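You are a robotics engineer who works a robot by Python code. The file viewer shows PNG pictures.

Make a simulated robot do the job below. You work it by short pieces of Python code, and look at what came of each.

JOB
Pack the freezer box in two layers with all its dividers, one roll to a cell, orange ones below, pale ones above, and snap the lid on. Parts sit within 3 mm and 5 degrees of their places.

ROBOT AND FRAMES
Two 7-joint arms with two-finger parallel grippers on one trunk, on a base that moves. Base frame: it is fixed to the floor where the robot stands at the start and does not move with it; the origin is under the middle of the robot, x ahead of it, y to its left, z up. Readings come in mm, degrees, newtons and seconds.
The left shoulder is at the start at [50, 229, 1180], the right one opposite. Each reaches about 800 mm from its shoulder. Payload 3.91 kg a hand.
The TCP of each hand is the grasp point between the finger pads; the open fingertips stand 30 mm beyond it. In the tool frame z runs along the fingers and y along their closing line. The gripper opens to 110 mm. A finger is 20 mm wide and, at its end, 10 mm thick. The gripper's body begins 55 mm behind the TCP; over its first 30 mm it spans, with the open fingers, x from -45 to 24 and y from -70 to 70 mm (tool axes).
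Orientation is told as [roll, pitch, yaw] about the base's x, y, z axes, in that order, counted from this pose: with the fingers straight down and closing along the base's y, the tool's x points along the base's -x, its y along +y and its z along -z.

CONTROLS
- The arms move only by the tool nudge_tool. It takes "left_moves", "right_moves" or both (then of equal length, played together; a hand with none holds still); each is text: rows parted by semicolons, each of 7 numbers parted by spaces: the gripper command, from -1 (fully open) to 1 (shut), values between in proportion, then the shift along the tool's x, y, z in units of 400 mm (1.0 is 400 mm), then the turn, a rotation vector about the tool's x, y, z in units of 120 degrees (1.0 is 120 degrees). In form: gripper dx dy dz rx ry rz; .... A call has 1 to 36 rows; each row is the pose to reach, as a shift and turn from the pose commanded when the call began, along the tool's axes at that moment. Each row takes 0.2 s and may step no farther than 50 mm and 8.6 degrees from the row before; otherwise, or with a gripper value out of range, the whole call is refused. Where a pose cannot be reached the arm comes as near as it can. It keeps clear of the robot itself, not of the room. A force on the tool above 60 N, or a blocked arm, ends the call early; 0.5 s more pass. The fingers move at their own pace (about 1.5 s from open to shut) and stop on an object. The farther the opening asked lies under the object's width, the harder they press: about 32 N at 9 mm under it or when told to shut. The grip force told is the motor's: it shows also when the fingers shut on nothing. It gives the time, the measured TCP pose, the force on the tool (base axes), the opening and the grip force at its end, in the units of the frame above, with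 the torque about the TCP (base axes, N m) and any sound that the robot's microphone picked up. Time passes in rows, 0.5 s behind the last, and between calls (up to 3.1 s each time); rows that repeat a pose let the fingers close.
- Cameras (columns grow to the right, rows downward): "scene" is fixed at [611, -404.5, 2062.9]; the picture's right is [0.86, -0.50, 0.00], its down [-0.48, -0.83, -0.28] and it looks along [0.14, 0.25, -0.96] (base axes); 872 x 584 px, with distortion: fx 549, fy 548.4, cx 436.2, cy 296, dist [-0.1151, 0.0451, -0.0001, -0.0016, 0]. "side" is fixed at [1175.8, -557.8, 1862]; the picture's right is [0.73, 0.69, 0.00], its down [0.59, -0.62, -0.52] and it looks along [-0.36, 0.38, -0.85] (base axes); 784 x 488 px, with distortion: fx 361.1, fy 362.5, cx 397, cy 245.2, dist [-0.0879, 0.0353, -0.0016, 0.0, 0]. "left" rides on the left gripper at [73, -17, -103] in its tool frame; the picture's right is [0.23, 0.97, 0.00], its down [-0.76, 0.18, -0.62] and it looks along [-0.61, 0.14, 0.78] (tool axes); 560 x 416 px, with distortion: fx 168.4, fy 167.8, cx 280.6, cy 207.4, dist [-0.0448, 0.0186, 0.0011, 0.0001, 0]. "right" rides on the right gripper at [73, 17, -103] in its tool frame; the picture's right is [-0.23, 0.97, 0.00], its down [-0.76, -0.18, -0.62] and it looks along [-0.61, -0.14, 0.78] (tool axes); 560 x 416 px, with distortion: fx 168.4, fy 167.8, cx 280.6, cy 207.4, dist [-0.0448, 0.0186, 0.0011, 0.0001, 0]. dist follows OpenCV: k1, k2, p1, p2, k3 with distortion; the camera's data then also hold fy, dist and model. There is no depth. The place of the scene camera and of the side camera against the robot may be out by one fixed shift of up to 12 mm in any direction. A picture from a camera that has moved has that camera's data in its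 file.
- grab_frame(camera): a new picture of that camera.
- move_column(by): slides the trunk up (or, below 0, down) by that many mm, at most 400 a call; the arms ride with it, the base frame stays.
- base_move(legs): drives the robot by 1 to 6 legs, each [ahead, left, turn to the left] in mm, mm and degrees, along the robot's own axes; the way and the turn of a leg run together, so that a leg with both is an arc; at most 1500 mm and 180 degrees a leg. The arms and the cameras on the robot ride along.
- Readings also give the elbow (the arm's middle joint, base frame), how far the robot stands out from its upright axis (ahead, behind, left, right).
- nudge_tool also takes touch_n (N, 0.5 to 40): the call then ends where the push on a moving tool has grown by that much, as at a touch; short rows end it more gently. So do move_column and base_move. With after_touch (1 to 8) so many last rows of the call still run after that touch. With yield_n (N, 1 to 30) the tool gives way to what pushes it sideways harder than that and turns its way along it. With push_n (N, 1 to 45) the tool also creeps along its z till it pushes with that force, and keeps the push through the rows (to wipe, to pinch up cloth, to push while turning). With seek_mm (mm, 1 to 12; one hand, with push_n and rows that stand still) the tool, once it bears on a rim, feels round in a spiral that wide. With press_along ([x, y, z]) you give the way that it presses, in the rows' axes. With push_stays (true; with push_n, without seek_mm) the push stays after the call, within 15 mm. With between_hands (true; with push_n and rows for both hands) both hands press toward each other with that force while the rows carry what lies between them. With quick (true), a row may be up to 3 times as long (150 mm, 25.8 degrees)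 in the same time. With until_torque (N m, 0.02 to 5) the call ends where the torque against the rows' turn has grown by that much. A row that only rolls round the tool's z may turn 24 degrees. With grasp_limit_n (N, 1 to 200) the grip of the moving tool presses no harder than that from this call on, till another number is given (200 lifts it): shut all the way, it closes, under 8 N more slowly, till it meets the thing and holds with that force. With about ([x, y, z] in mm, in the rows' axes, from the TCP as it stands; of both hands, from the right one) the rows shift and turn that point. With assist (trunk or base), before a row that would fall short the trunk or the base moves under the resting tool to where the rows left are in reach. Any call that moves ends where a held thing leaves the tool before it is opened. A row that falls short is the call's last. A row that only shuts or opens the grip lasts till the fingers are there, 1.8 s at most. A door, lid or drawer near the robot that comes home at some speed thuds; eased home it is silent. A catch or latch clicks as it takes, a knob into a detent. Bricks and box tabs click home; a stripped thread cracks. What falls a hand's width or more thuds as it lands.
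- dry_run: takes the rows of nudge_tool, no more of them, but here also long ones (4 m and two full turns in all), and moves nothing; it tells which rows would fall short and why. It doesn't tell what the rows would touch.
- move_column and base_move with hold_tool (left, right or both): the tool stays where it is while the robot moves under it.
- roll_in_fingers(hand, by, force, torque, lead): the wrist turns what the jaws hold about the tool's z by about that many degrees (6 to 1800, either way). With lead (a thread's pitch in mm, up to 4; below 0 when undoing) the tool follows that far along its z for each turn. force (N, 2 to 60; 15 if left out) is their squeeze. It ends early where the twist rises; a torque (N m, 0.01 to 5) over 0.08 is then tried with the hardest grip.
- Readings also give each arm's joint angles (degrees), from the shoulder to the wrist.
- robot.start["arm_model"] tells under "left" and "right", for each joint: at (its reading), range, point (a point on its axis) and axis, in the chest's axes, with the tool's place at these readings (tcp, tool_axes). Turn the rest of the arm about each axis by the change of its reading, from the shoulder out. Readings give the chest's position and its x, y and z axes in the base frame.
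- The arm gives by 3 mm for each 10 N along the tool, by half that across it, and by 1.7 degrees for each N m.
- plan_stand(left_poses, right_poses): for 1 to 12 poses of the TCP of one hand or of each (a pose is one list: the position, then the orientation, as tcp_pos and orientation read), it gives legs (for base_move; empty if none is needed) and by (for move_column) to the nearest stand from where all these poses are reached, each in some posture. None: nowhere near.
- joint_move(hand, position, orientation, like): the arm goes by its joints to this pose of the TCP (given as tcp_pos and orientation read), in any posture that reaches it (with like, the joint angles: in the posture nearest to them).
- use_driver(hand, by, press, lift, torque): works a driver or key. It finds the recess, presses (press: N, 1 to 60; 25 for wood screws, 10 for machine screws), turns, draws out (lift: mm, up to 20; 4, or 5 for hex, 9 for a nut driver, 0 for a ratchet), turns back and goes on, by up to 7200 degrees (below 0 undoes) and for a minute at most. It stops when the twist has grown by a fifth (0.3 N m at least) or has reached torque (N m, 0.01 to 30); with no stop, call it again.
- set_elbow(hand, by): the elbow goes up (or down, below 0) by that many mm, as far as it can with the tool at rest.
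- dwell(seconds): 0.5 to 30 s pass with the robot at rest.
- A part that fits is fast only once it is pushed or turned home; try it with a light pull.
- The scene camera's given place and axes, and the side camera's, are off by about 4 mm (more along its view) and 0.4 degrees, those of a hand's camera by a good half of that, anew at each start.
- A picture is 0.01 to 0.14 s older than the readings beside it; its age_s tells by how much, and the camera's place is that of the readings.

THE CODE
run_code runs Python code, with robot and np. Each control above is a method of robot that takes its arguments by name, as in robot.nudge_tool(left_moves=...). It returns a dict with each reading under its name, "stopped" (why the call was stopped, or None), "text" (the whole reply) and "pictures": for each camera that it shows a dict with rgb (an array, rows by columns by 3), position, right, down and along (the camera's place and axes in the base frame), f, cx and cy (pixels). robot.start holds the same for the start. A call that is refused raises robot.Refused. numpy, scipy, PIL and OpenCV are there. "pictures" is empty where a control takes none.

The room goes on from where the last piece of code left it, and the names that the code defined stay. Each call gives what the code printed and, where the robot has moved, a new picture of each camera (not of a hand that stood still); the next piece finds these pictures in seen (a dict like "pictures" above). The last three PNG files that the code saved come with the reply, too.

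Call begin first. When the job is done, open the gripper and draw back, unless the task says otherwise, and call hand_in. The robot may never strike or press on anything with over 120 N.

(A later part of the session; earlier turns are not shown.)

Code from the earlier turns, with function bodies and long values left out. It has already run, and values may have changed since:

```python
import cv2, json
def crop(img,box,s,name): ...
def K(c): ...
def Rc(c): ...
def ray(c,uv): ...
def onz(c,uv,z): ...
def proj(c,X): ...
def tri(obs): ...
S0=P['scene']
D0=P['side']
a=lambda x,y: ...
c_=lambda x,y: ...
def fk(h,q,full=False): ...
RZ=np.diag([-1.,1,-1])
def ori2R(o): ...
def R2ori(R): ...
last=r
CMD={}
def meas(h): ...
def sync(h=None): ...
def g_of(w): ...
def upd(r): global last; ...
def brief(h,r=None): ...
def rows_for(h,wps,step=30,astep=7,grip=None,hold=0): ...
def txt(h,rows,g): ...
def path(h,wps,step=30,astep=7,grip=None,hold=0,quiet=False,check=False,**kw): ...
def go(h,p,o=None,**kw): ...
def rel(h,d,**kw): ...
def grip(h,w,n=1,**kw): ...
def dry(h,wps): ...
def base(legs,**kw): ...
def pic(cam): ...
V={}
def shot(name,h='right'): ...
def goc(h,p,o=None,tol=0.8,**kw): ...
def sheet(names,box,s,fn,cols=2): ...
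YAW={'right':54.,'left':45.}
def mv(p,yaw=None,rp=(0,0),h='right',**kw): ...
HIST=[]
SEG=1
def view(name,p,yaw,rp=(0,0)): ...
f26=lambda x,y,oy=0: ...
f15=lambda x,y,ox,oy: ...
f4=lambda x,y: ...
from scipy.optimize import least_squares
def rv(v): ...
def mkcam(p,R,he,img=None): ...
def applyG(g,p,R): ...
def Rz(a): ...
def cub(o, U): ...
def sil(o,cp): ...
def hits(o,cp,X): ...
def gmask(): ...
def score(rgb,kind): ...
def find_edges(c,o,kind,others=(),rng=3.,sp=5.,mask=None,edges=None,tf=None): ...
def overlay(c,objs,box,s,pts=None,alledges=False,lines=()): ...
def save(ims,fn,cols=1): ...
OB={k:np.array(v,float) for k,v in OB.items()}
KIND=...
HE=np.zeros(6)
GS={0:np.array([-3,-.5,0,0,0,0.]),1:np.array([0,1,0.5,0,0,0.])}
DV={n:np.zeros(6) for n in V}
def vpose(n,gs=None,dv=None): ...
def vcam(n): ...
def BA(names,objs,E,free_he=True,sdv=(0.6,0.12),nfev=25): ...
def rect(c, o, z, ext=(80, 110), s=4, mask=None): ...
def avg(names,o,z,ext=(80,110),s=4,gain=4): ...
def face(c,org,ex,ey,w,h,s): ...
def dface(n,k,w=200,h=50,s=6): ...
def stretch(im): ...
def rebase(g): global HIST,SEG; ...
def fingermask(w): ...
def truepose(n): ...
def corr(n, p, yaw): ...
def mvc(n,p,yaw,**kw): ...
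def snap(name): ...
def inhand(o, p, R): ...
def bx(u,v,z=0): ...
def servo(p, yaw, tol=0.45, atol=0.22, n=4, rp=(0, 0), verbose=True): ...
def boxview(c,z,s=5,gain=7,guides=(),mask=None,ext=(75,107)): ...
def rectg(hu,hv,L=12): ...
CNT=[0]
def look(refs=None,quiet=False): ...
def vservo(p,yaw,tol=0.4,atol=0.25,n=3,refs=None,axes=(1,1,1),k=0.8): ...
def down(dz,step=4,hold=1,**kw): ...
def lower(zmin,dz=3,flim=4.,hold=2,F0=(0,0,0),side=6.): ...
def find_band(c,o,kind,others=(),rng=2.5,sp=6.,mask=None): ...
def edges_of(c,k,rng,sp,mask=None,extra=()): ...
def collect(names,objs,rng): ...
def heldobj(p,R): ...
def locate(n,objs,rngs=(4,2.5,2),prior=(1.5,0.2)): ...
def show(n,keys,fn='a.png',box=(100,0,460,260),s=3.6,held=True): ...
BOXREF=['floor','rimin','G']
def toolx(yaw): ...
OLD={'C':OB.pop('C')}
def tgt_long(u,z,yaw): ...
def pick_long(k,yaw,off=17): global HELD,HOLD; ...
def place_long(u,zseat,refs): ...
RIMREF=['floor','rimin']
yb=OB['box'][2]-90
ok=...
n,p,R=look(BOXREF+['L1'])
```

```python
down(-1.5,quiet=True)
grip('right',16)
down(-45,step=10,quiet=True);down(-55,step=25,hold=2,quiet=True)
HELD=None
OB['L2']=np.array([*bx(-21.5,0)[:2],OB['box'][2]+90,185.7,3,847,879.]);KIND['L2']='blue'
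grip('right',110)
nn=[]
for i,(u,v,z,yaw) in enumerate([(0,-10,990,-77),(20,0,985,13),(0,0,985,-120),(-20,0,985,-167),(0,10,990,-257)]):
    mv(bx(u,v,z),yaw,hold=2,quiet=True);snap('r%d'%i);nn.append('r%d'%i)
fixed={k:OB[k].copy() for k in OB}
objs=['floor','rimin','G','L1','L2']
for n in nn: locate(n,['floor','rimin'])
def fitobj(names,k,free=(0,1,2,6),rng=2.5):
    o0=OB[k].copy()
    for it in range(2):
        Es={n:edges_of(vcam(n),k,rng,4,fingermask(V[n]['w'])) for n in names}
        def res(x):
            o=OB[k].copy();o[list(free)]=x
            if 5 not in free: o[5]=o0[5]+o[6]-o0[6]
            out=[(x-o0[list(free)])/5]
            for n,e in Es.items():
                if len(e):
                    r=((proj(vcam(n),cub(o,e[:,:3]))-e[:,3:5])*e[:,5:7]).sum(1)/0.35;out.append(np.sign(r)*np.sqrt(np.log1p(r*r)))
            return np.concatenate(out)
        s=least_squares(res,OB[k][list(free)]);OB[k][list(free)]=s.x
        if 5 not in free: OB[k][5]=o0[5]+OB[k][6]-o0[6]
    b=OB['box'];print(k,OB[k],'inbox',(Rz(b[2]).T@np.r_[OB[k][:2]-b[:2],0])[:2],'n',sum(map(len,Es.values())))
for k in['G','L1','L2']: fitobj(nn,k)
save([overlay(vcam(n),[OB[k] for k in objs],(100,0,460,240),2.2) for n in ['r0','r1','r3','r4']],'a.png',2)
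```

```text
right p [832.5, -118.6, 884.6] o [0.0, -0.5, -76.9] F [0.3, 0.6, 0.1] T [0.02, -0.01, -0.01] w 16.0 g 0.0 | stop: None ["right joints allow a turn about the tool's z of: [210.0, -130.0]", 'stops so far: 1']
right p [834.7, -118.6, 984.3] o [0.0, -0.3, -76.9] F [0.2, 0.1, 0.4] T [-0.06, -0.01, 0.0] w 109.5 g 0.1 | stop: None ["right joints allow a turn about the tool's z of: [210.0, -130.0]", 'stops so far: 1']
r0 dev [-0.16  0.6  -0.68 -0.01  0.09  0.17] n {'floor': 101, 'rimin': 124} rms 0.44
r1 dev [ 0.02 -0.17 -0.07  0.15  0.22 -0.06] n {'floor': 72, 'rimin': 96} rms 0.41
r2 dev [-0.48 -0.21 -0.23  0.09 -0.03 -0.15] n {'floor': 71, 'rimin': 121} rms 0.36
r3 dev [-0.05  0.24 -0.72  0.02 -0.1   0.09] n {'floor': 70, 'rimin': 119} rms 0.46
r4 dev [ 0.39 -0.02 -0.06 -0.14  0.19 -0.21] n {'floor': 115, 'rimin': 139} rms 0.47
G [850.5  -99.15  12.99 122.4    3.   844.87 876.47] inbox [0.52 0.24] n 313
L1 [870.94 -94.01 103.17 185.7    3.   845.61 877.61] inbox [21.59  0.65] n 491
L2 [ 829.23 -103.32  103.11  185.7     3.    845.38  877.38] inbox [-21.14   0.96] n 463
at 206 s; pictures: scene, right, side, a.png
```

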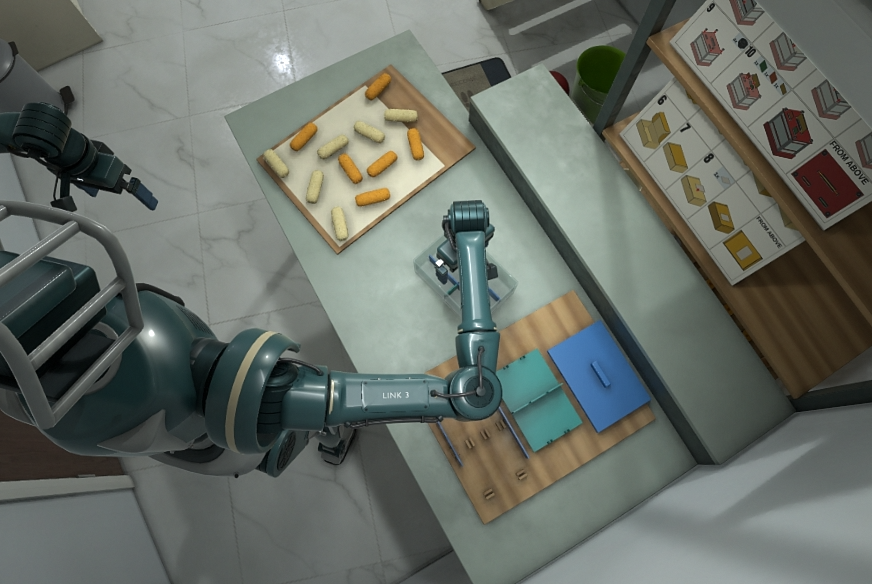

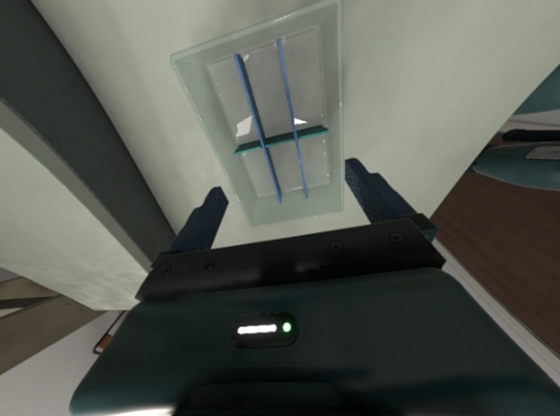

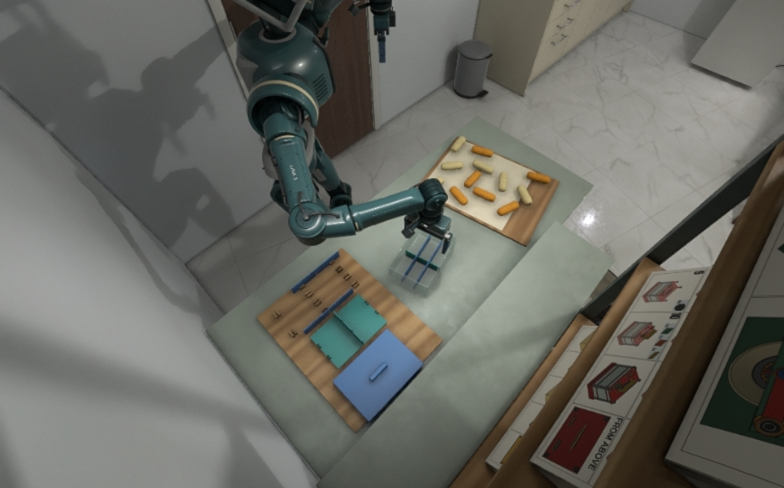

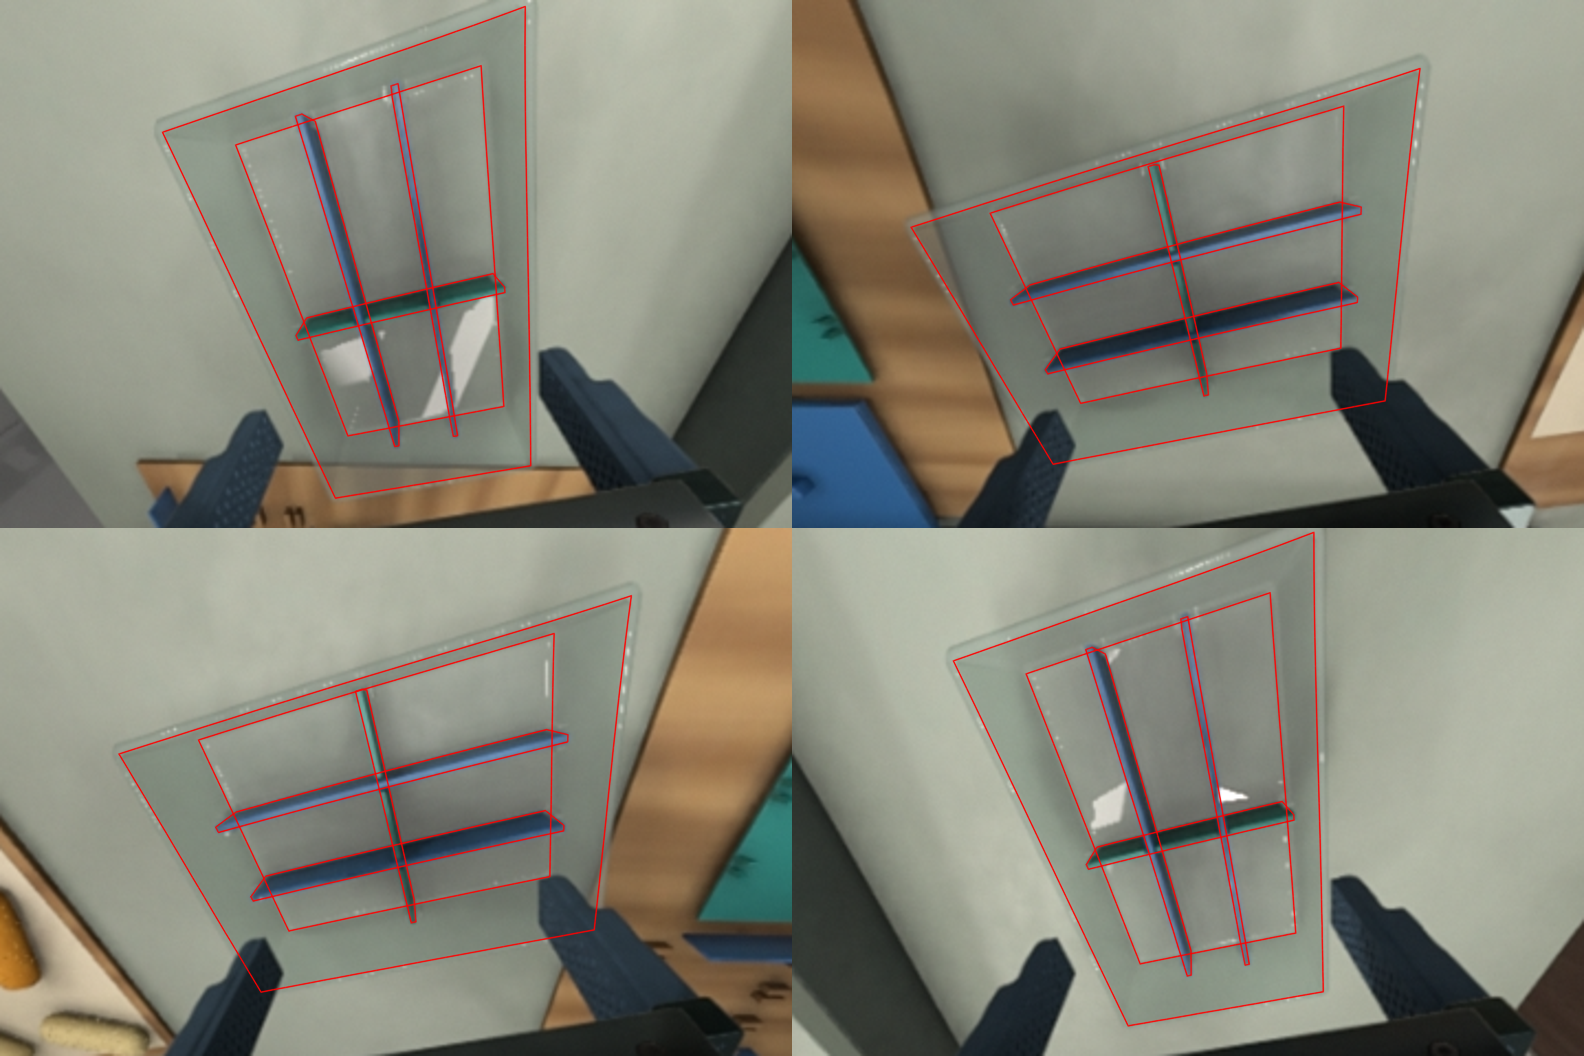

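```python
mv([800,-100,1030],-120,quiet=True)
def base_to(x,y,hd):
    p=np.array(last['chest position'][:2]);h0=np.degrees(np.arctan2(*(np.array(last['chest axes'])[0][[1,0]])))
    d=Rz(-h0)[:2,:2]@(np.array([x,y])-p);legs=[[float(d[0]),float(d[1]),0.]]
    if abs(hd-h0)>1: legs.append([0,0,float(hd-h0)])
    print(h0,legs);y0=R2ori(meas('right')[1])[2];r=base(legs)
    y1=R2ori(meas('right')[1])[2];YAW['right']+=(y1-y0+180)%360-180
    global SEG,HIST
    SEG+=1;GS[SEG]=np.zeros(6);HIST=[];brief('right')
print(last['chest axes'])
base_to(235,235,60)
```

```text
[[0.699, 0.7151, 0.0], [-0.7151, 0.699, 0.0001], [0.0001, 0.0, 1.0]]
45.652303369607026 [[229.07167949317363, 219.57929240749624, 0.0], [0, 0, 14.347696630392974]]
None [236.2, 238.2, 59.9] [234.9, 235.5, 1251.6] [485.0, 295.0, 510.0, 596.0]
right p [790.2, 355.5, 1029.5] o [-0.1, 0.0, -105.8] F [-0.1, -0.5, -0.7] T [0.0, -0.03, 0.03] w 109.5 g 0.0 | stop: None ['stops so far: 1']
at 214 s; pictures: scene, right, left, side
```

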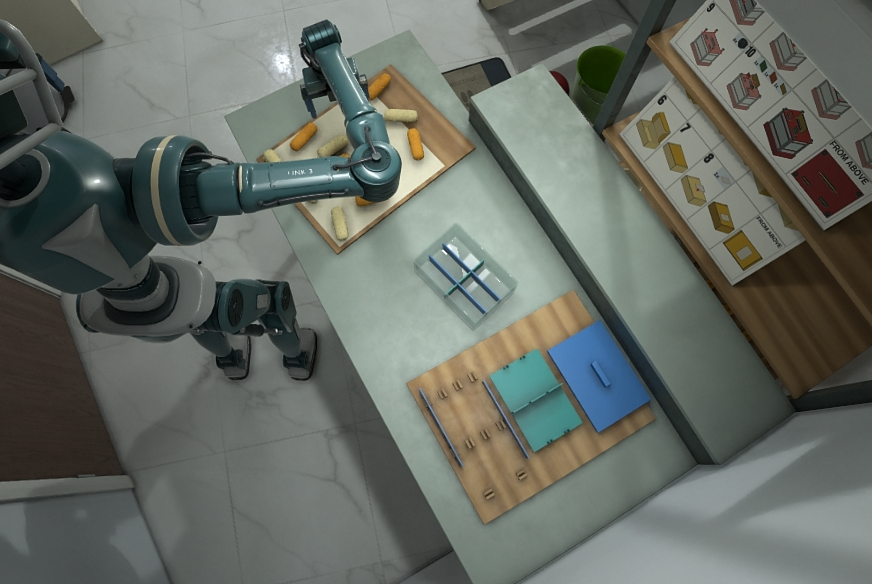

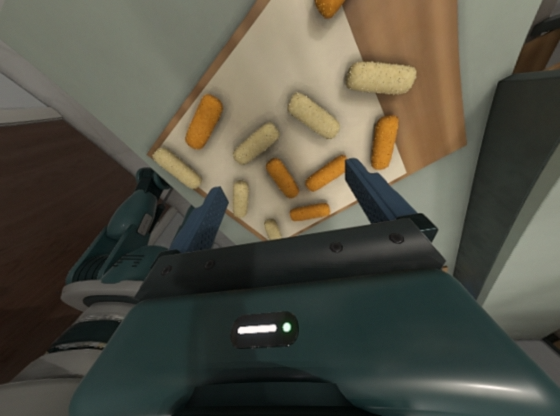

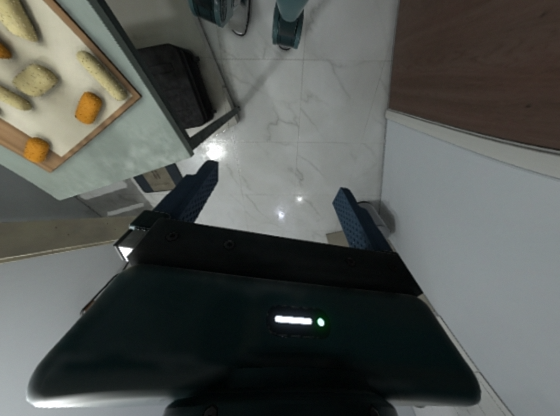

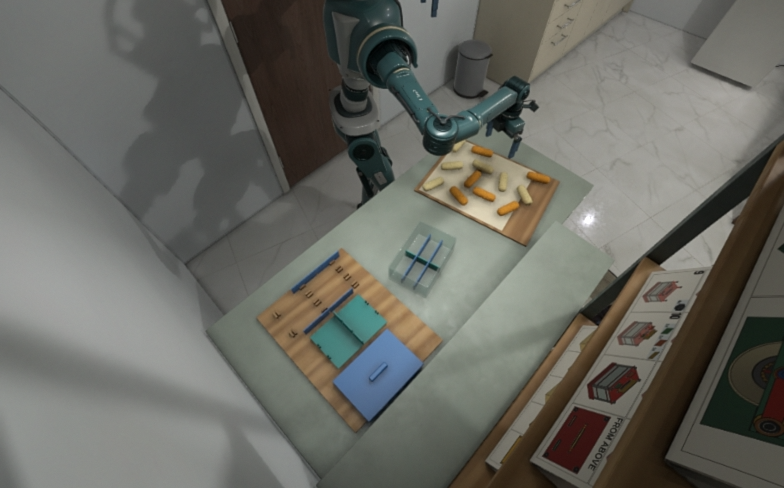

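```python
def view(name,p,yaw):
    r=mv(p,yaw,hold=2,quiet=True);snap(name);print(name,meas('right')[0]-CMD['right'][0],last['right_orientation'],r['stopped'],last['right_joint angles'])
view('t0',[800,280,1020],-90)
view('t1',[900,360,990],-170)
view('t2',[880,400,990],-250)
view('t3',[720,300,990],-180)
view('t4',[760,370,990],-10)
view('t5',[900,300,990],0)
view('t6',[780,200,990],-90)
view('t7',bx(0,-10,990),-77)
view('t8',bx(-15,0,985),-167)
for n in['t7','t8']: locate(n,['floor','rimin','G','L1','L2'])
sheet(['t0','t1','t2','t3','t4','t5'],(0,0,560,260),1.5,'a.png',2)
```

```text
t0 [ 1.3 -0.2 -0.2] [0.0, -0.1, -89.9] None [31.7, 99.2, -45.7, 114.4, -88.4, 74.4, -12.0]
t1 [1.2 1.9 0.1] [-0.1, -0.3, -170.0] None [42.5, 69.4, -39.4, 81.1, -105.4, 92.6, 54.0]
t2 [ 0.4 -0.1 -1.5] [-0.2, -0.2, 109.9] None [43.2, 62.1, -35.7, 81.4, -111.5, 97.1, 138.0]
t3 [ 0.9 -0.6  0.5] [0.3, -0.1, -179.9] None [20.6, 95.4, -38.7, 127.8, -97.2, 72.9, 95.8]
t4 [0.9 0.3 0.4] [-0.2, -0.1, -9.9] None [32.4, 74.3, -37.4, 112.3, -103.8, 91.5, -79.1]
t5 [1.7 0.7 0.8] [0.0, -0.3, -0.1] None [30.5, 81.5, -35.6, 87.4, -97.3, 84.8, -117.9]
t6 [ 0.4  0.  -0.6] [0.2, 0.1, -90.1] None [23.3, 116.5, -58.4, 122.0, -83.8, 50.5, -18.8]
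t7 [-0.3   0.54 -1.4 ] [0.0, 0.0, -77.1] None [51.8, 127.8, -104.6, 82.9, -54.3, 51.6, -104.1]
t8 [0.47 0.67 1.5 ] [0.0, -0.1, -167.2] None [33.1, 127.0, -103.4, 87.6, -35.0, 40.9, -24.0]
t7 dev [ 0.   -1.   -0.52 -0.02 -0.24 -0.11] n {'floor': 101, 'rimin': 119, 'G': 60, 'L1': 102, 'L2': 96} rms 0.44
t8 dev [ 0.77 -0.75  0.59 -0.04  0.15 -0.14] n {'floor': 73, 'rimin': 123, 'G': 61, 'L1': 104, 'L2': 103} rms 0.4
at 240 s; pictures: scene, right, side, a.png
```

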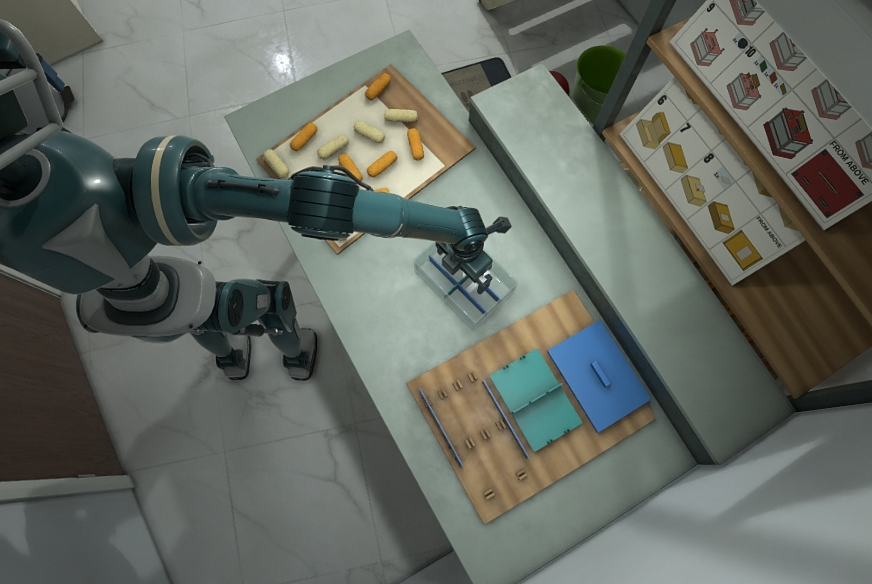

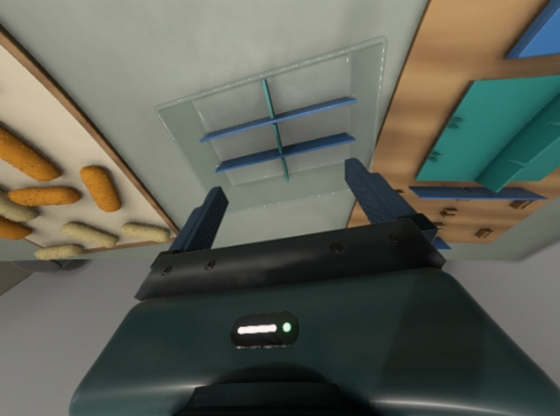

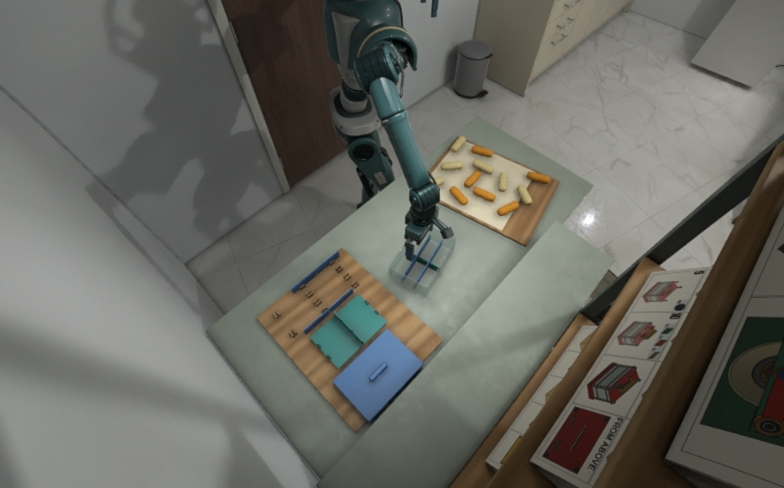

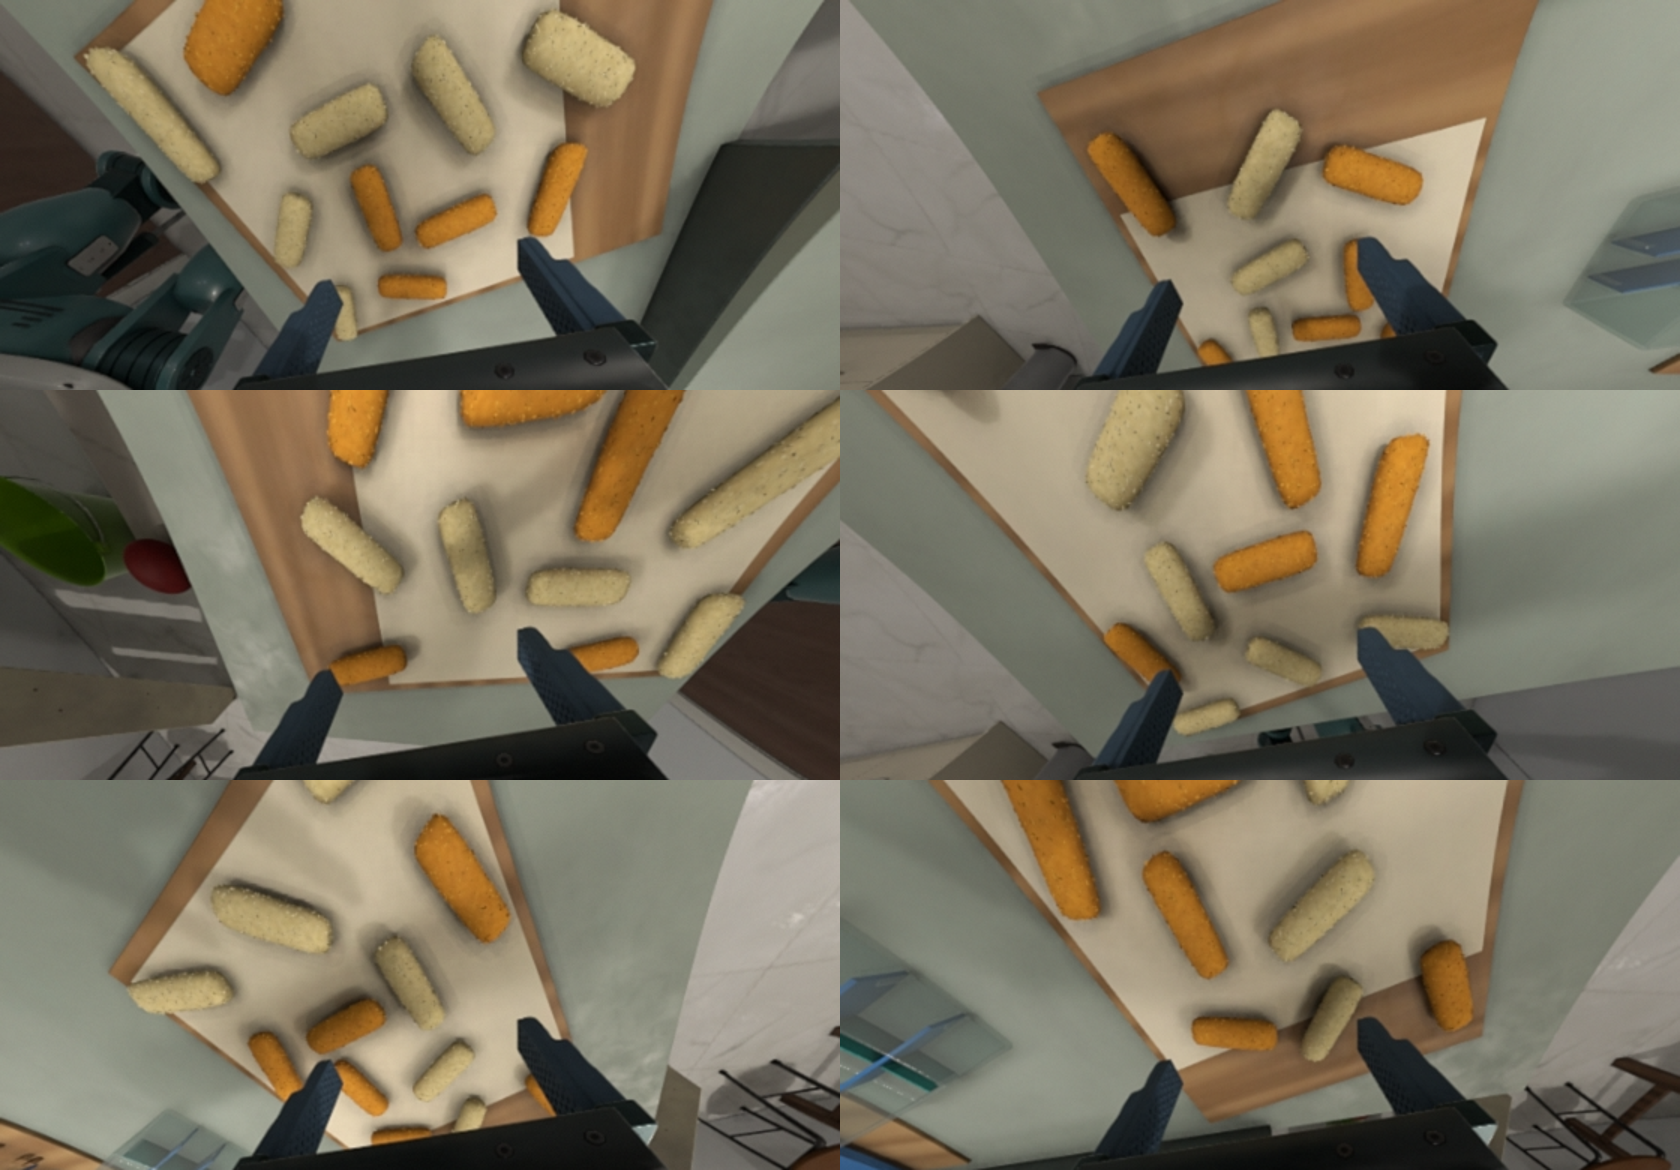

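```python
src4=r'''
def rollpts(o,er=7.,n=24):
    x,y,z,yaw,L,r=o[:6];rz=o[6] if len(o)>6 else r
    th=np.linspace(0,2*np.pi,n,endpoint=False);P_=[]
    for s in(-1,1):
        for a in np.linspace(0,np.pi/2,5):
            rr=er*(np.cos(a)-1);P_.append(np.c_[np.full(n,s*(L/2-er+er*np.sin(a))),(r+rr)*np.cos(th),(rz+rr)*np.sin(th)])
    return np.vstack(P_)@Rz(yaw).T+np.array([x,y,z])
def rollmask(img,col):
    f=cv2.GaussianBlur(img.astype(np.float32),(0,0),0.7);R,G,B=f[...,0],f[...,1],f[...,2];s=R+G+B+10
    if col=='o': m=((R-B)/s>0.36)&(R>45)
    else: m=((G-B)/s>0.083)&((R-G)/s<0.055)&((R-G)/s>-0.005)&(R>45)
    m=cv2.morphologyEx(m.astype(np.uint8),cv2.MORPH_CLOSE,np.ones((3,3),np.uint8))
    return cv2.morphologyEx(m,cv2.MORPH_OPEN,np.ones((3,3),np.uint8))
DIRS=np.array([[np.cos(a),np.sin(a)] for a in np.linspace(0,2*np.pi,24,endpoint=False)])
def blob(c,o,col,mask):
    q=Rc(c)@(np.array(o[:3])-c['position'])
    if q[2]<20 or np.hypot(q[0],q[1])>1.7*q[2]: return None
    m=rollmask(c['rgb'],col);n,lab=cv2.connectedComponents(m)
    uv=proj(c,[o[:3]])[0].round().astype(int)
    if not(2<uv[0]<m.shape[1]-2 and 2<uv[1]<m.shape[0]-2) or lab[uv[1],uv[0]]==0: return None
    b=(lab==lab[uv[1],uv[0]]);ys,xs=np.nonzero(b)
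    if xs.min()<2 or ys.min()<2 or xs.max()>m.shape[1]-3 or not mask[b].all(): return None
    ar=cv2.contourArea(cv2.convexHull(proj(c,rollpts(o)).astype(np.float32)))
    if not 0.65<len(xs)/ar<1.4: return None
    return (np.c_[xs,ys]@DIRS.T).max(0)+0.3
def fitroll(k,names,free=(0,1,2,3,4,5,6),verbose=True):
    o=RL[k];obs=[]
    for n in names:
        c=vcam(n);h=blob(c,o,k[0],fingermask(V[n]['w']))
        if h is not None: obs.append((c,h))
    free=list(free)
    def res(x):
        oo=o.copy();oo[free]=x;P_=rollpts(oo)
        return np.concatenate([(proj(c,P_)@DIRS.T).max(0)-h for c,h in obs]+[(x-o[free])/15])
    if obs:
        s=least_squares(res,o[free],loss='soft_l1',f_scale=0.7);o[free]=s.x
        if verbose: print(k,o,len(obs),'rms',np.sqrt(np.mean(s.fun**2)).round(2))
    else: print(k,'no views')
    return len(obs)
'''
exec(src4)
z5=lambda x,y:(245+x/5-.5,55+y/5-.5)
ends={'o1':((563,728),(718,692)),'o2':((625,592),(750,497)),'o3':((483,503),(568,632)),'o4':((838,372),(870,518)),'o5':((240,462),(347,352)),'o6':((617,207),(718,105)),
'p1':((458,762),(490,920)),'p2':((368,583),(332,737)),'p3':((110,483),(203,600)),'p4':((372,497),(508,418)),'p5':((555,352),(690,420)),'p6':((700,300),(860,305))}
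RL={}
for k,(a1,a2) in ends.items():
    A=onz(S0,z5(*a1),862);B=onz(S0,z5(*a2),862);m=(A+B)/2+[-10,-2,0]
    RL[k]=np.array([m[0],m[1],862,np.degrees(np.arctan2(*(B-A)[[1,0]])),78,14,14])
tn=['t%d'%i for i in range(9)]
for n in tn[:7]: DV[n]=np.r_[0.6*(V[n]['tcp'][0]-V[n]['cmd'][0]),0,0,0]
for k in RL: print(k,RL[k][:4]);fitroll(k,tn,verbose=False);fitroll(k,tn)
def showrolls(n,box=(0,0,560,260),s=2.4,keys=None):
    c=vcam(n);im=overlay(c,[],box,s)
    for k in keys or RL:
        o=RL[k];q=Rc(c)@(o[:3]-c['position'])
        if q[2]<20 or np.hypot(q[0],q[1])>1.7*q[2]: continue
        h=cv2.convexHull(((proj(c,rollpts(o))+.5-box[:2])*s).astype(np.float32));cv2.polylines(im,[np.round(h*8).astype(np.int32)],True,(255,0,0),1,cv2.LINE_AA,3)
    return im
save([showrolls('t0'),showrolls('t4')],'a.png')
```

```text
o1 [773.77 196.09 862.   -15.89]
o1 [768.16 191.11 859.48 -15.3   80.41  12.52  10.57] 4 rms 0.55
o2 [837.06 264.92 862.    11.28]
o2 [829.82 259.88 863.72  12.05  79.34  12.35  12.33] 3 rms 0.46
o3 [761.51 294.77 862.   -87.94]
o3 [756.85 288.65 859.41 -87.26  80.93  12.41  11.53] 5 rms 0.6
o4 [ 936.23  273.14  862.   -108.84]
o4 [ 931.02  265.49  855.   -108.2    81.28   12.77   12.24] 2 rms 0.4
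o5 [702.41 437.84 862.    22.08]
o5 [696.93 430.22 865.36  22.35  79.31  12.56  11.33] 1 rms 0.29
o6 [938.78 475.87 862.    21.71]
o6 [932.15 470.39 854.19  22.84  82.81  13.6   11.77] 2 rms 0.53
p1 [ 672.34  175.75  862.   -106.65]
p1 [ 667.69  175.93  862.99 -105.66   80.88   14.19   12.54] 1 rms 0.23
p2 [ 663.88  293.22  862.   -128.15]
p2 [ 659.56  288.77  858.85 -128.98   82.48   14.29   13.24] 5 rms 0.62
p3 [608.84 403.31 862.   -81.65]
p3 [604.19 396.52 859.47 -80.29  85.21  14.26  12.26] 3 rms 0.73
p4 [753.36 372.51 862.     4.14]
p4 [747.59 365.02 858.37   7.91  83.52  14.44  13.77] 4 rms 0.66
p5 [851.86 362.66 862.   -60.41]
p5 [846.53 357.04 856.95 -60.39  83.63  14.36  13.46] 5 rms 0.54
p6 [945.08 365.71 862.   -32.58]
p6 [939.71 359.88 857.48 -32.18  84.03  13.52  12.84] 4 rms 1.12
at 240 s; pictures: a.png
```

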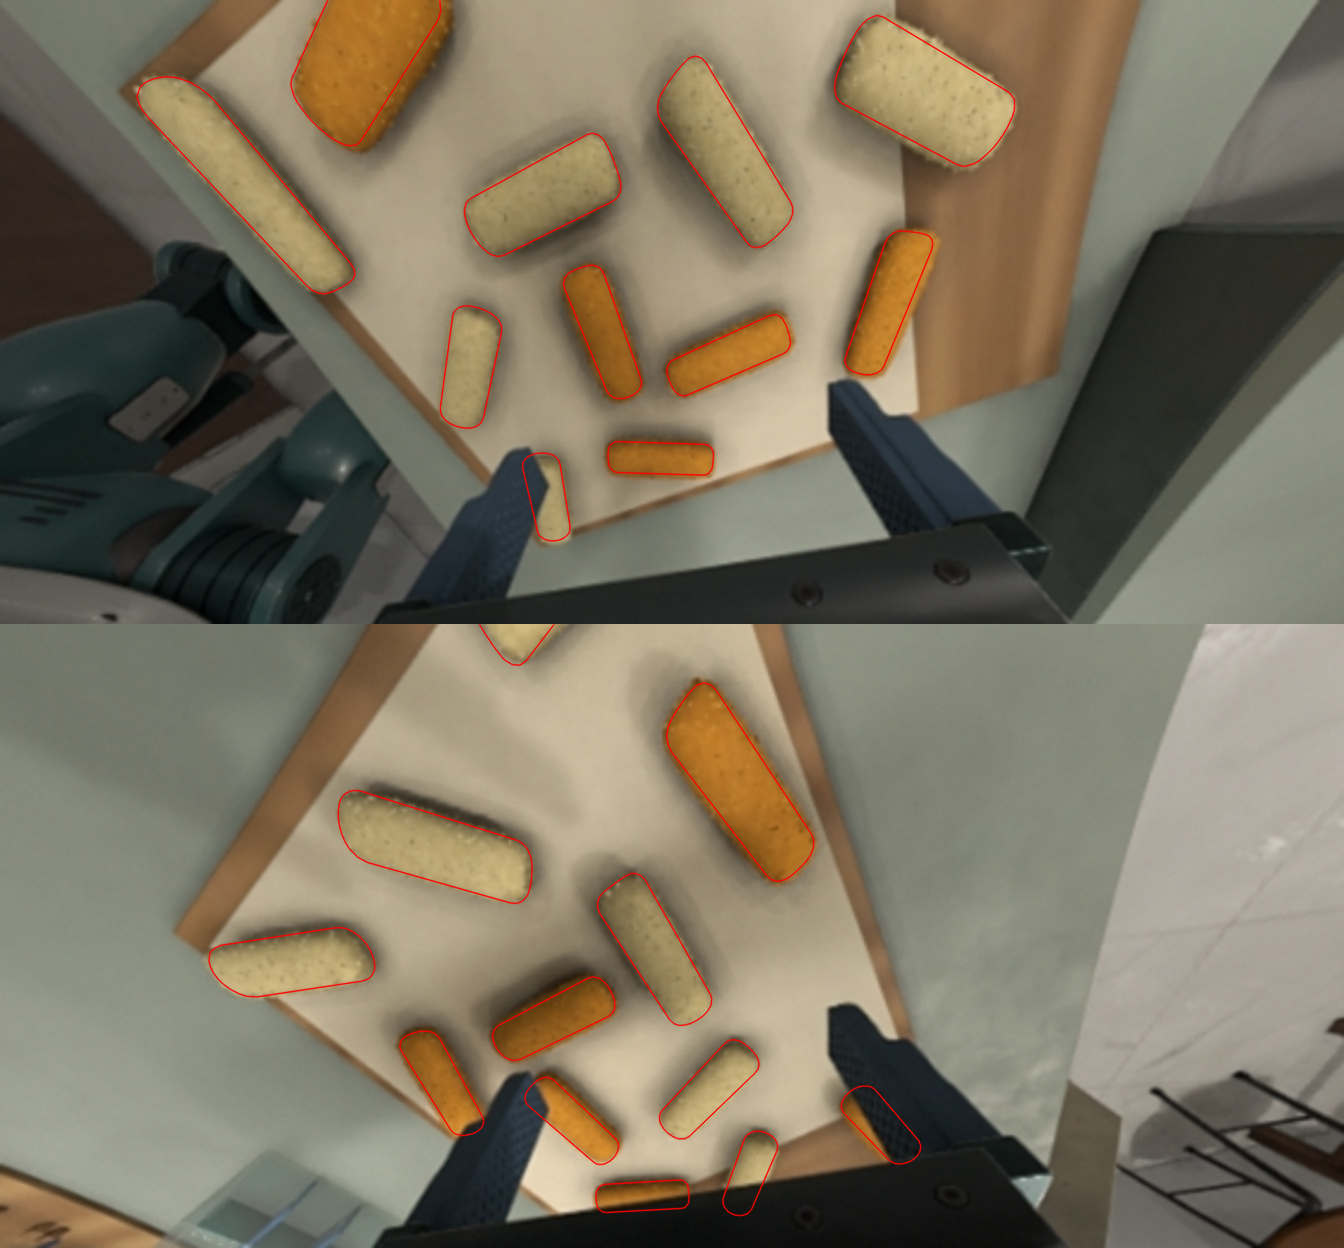

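```python
def fingerface(n,x=10,s=8,w=80,h=100):
    c=mkcam(np.zeros(3),np.eye(3),HE,V[n]['rgb'])
    im=face(c,[x,0,-10],[0,1,0],[0,0,-1],w,h,s);im=np.clip(255*(im/255.)**0.6,0,255).astype(np.uint8)
    for y in range(-w//2,w//2+1,5): cv2.line(im,(int((y+w/2)*s),0),(int((y+w/2)*s),h*s),(255,255,0) if y%10==0 else (120,120,0),1)
    for z in range(-60,41,10): cv2.line(im,(0,int((z+10+h/2)*s)),(w*s,int((z+10+h/2)*s)),(255,0,0),1);cv2.putText(im,str(z),(2,int((z+10+h/2)*s)-2),0,0.5,(255,0,0))
    return im
print(V['v12']['w'],V['v28']['w'])
save([fingerface('v12'),fingerface('v28')],'a.png',2)
crop(D0['rgb'],(330,20,390,95),12,'b.png')
```

```text
24.2 15.8
at 240 s; pictures: a.png, b.png
```

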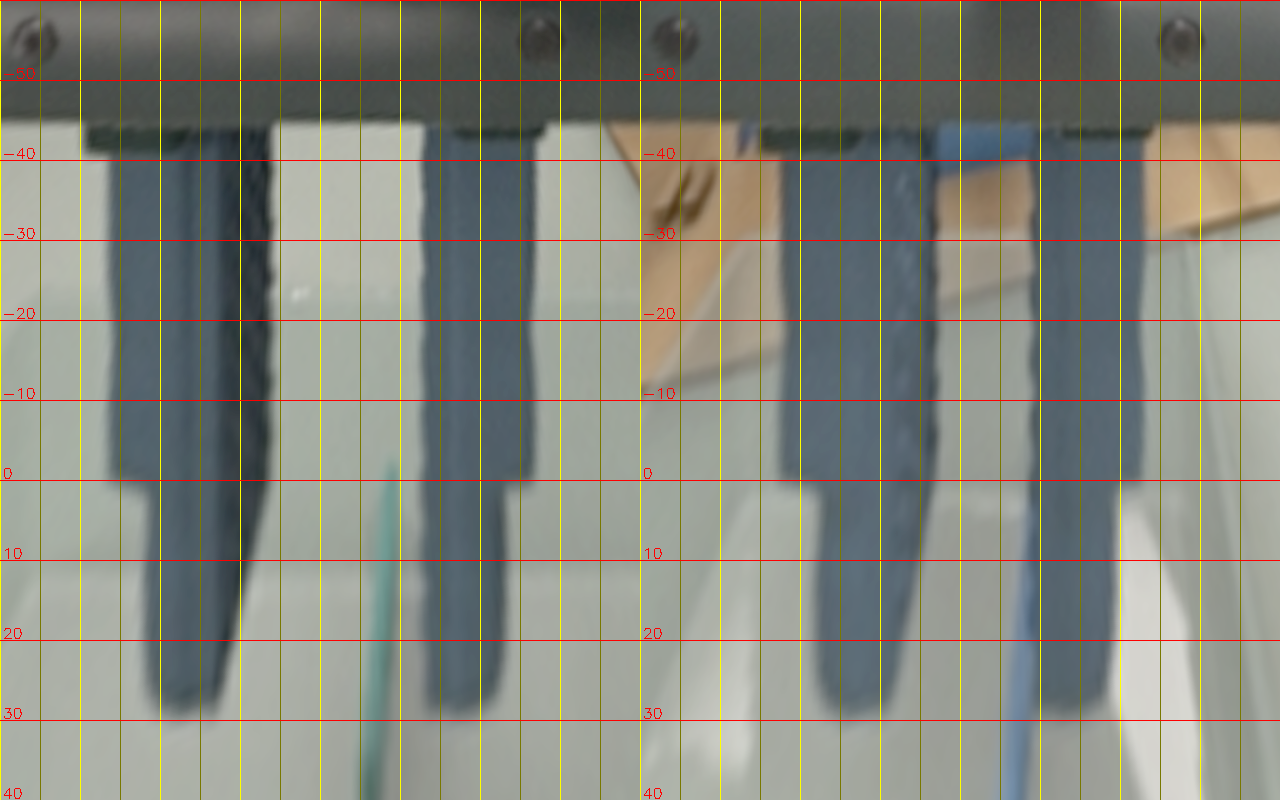

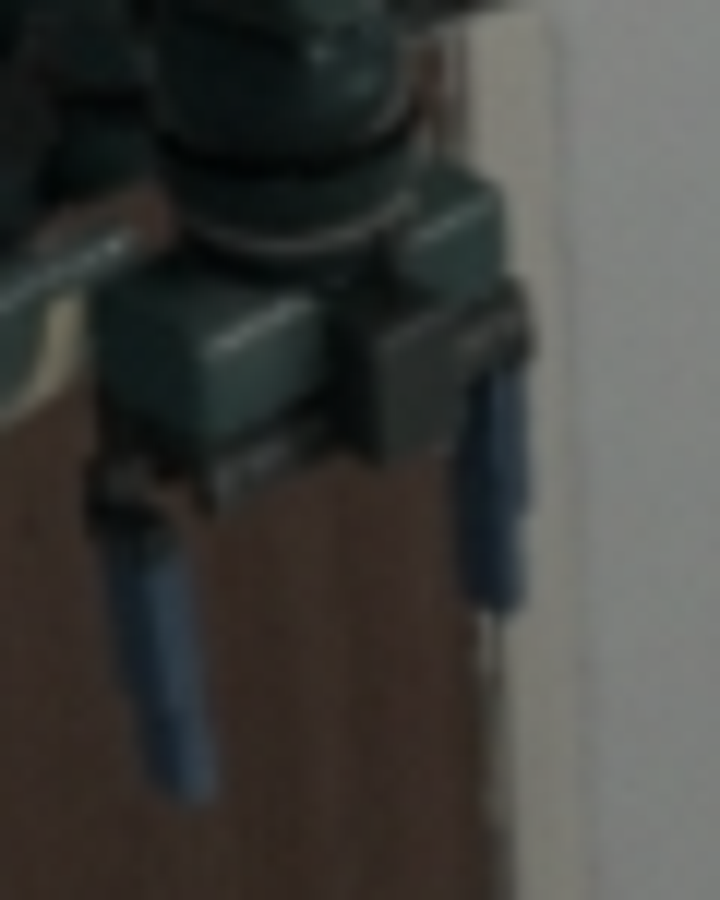

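```python
ZR=859.
for k in RL:
    RL[k][2]=ZR;RL[k][6]=RL[k][5];fitroll(k,tn,free=(0,1,3,4,5,6),verbose=False)
def clearance(k,w):
    o=RL[k];best=1e9
    F=np.array([[x,s*(w/2+t),0] for s in(-1,1) for x in(-10,0,10) for t in(0,10.5)])@Rz(o[3]).T+np.r_[o[:2],0]
    for j,q in RL.items():
        if j==k: continue
        d=(F-np.r_[q[:2],0])@Rz(q[3]);dx=np.maximum(np.abs(d[:,0])-(42-7),0);dy=np.maximum(np.abs(d[:,1])-7,0)
        best=min(best,(np.hypot(dx,dy)-7).min())
    return best
for k in RL: print(k,RL[k],round(clearance(k,46),1))
def pick_roll(k,w=46,fn='a.png'):
    global HELD
    o=RL[k];yaw=(o[3]+200)%180-200
    go('right',[*CMD['right'][0][:2],max(CMD['right'][0][2],985)],quiet=True)
    mv([o[0],o[1],985],yaw,grip=g_of(w),quiet=True)
    r=mv([o[0],o[1],955],yaw,hold=2,quiet=True);assert np.linalg.norm(meas('right')[0]-[o[0],o[1],955])<5
    CNT[0]+=1;n='v%d'%CNT[0];snap(n);DV[n]=np.r_[0.5*(V[n]['tcp'][0]-V[n]['cmd'][0]),0,0,0]
    old=o.copy();nv=fitroll(k,[n],free=(0,1,3,4,5));assert nv==1 and np.abs(o[:2]-old[:2]).max()<6
    im0=showrolls(n,(170,40,400,250),3,keys=[k])
    yaw=yaw+(o[3]-old[3]);print('clear',clearance(k,w))
    mv([o[0],o[1],915],yaw,step=15,quiet=True)
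    r=mv([o[0],o[1],ZR+24],yaw,step=8,hold=2);assert not r['stopped'] and abs(r['right_force'][2])<3
    pg=meas('right')[0]
    r=grip('right',0,grasp_limit_n=10)
    r=upd(robot.dwell(seconds=0.6));brief('right');assert 18<r['right_width']<32
    down(-25,step=8,quiet=True);down(-80,step=25,hold=1)
    HELD=[(np.array([0,0,24.]),(83,27,27))];OLD[k]=RL.pop(k)
    CNT[0]+=1;n='v%d'%CNT[0];snap(n)
    c=mkcam(np.zeros(3),RZ,HE,V[n]['rgb']);im=overlay(c,[],(170,40,400,250),3)
    h=cv2.convexHull(((proj(c,rollpts([0,0,-24,0,82,13.3,13.3]))+.5-[170,40])*3).astype(np.float32));cv2.polylines(im,[np.round(h*8).astype(np.int32)],True,(255,0,0),1,cv2.LINE_AA,3)
    save([im0,im],fn,2)
pick_roll('o1')
```

```text
o1 [768.15 191.05 859.   -15.31  80.52  12.54  10.76] 19.6
o2 [830.04 259.28 859.    12.17  80.02  12.54  16.25] 31.3
o3 [756.85 288.7  859.   -87.28  80.97  12.43  11.73] 14.8
o4 [ 930.74  266.07  859.   -108.6    81.65   12.78    7.7 ] 24.0
o5 [697.16 431.04 859.    22.36  81.39  12.88  11.71] 24.2
o6 [932.1  468.57 859.    23.04  82.78  13.83   8.03] 47.5
p1 [ 667.34  172.09  859.   -105.7    81.8    14.45   12.96] 29.8
p2 [ 659.6   288.76  859.   -128.99   82.46   14.3    13.18] 44.2
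p3 [603.9  396.63 859.   -80.48  85.2   14.35  12.44] 22.5
p4 [747.65 364.98 859.     7.79  83.69  14.41  12.86] 1.3
p5 [846.51 356.96 859.   -60.2   83.51  14.26  11.68] 19.6
p6 [939.49 359.78 859.   -31.95  84.21  13.39  11.  ] 18.1
o1 [768.7  192.09 859.   -15.1   80.6   12.44  10.76] 1 rms 0.34
clear 18.38853457076945
right p [770.7, 192.7, 881.9] o [-0.1, 0.0, 164.8] F [-0.1, -0.1, 0.2] T [-0.02, 0.01, 0.0] w 45.9 g 0.1 | stop: None ["right joints allow a turn about the tool's z of: [310.0, -270.0]", 'stops so far: 1']
right p [770.0, 191.8, 882.1] o [-0.1, 0.0, 164.8] F [-0.8, -0.5, -0.4] T [0.02, -0.03, 0.02] w 29.6 g 8.7 | stop: None ["right joints allow a turn about the tool's z of: [310.0, -270.0]", 'stops so far: 1']
right p [770.0, 191.8, 882.1] o [-0.1, 0.0, 164.8] F [-0.1, 0.1, 0.3] T [-0.05, 0.03, 0.01] w 29.4 g 8.5 | stop: None ['stops so far: 1']
right p [769.4, 190.3, 986.8] o [-0.1, 0.0, 164.8] F [-0.1, -0.3, -0.3] T [-0.02, 0.01, -0.02] w 29.4 g 8.9 | stop: None ["right joints allow a turn about the tool's z of: [150.0, -250.0]", 'stops so far: 1']
at 251 s; pictures: scene, right, side, a.png
```

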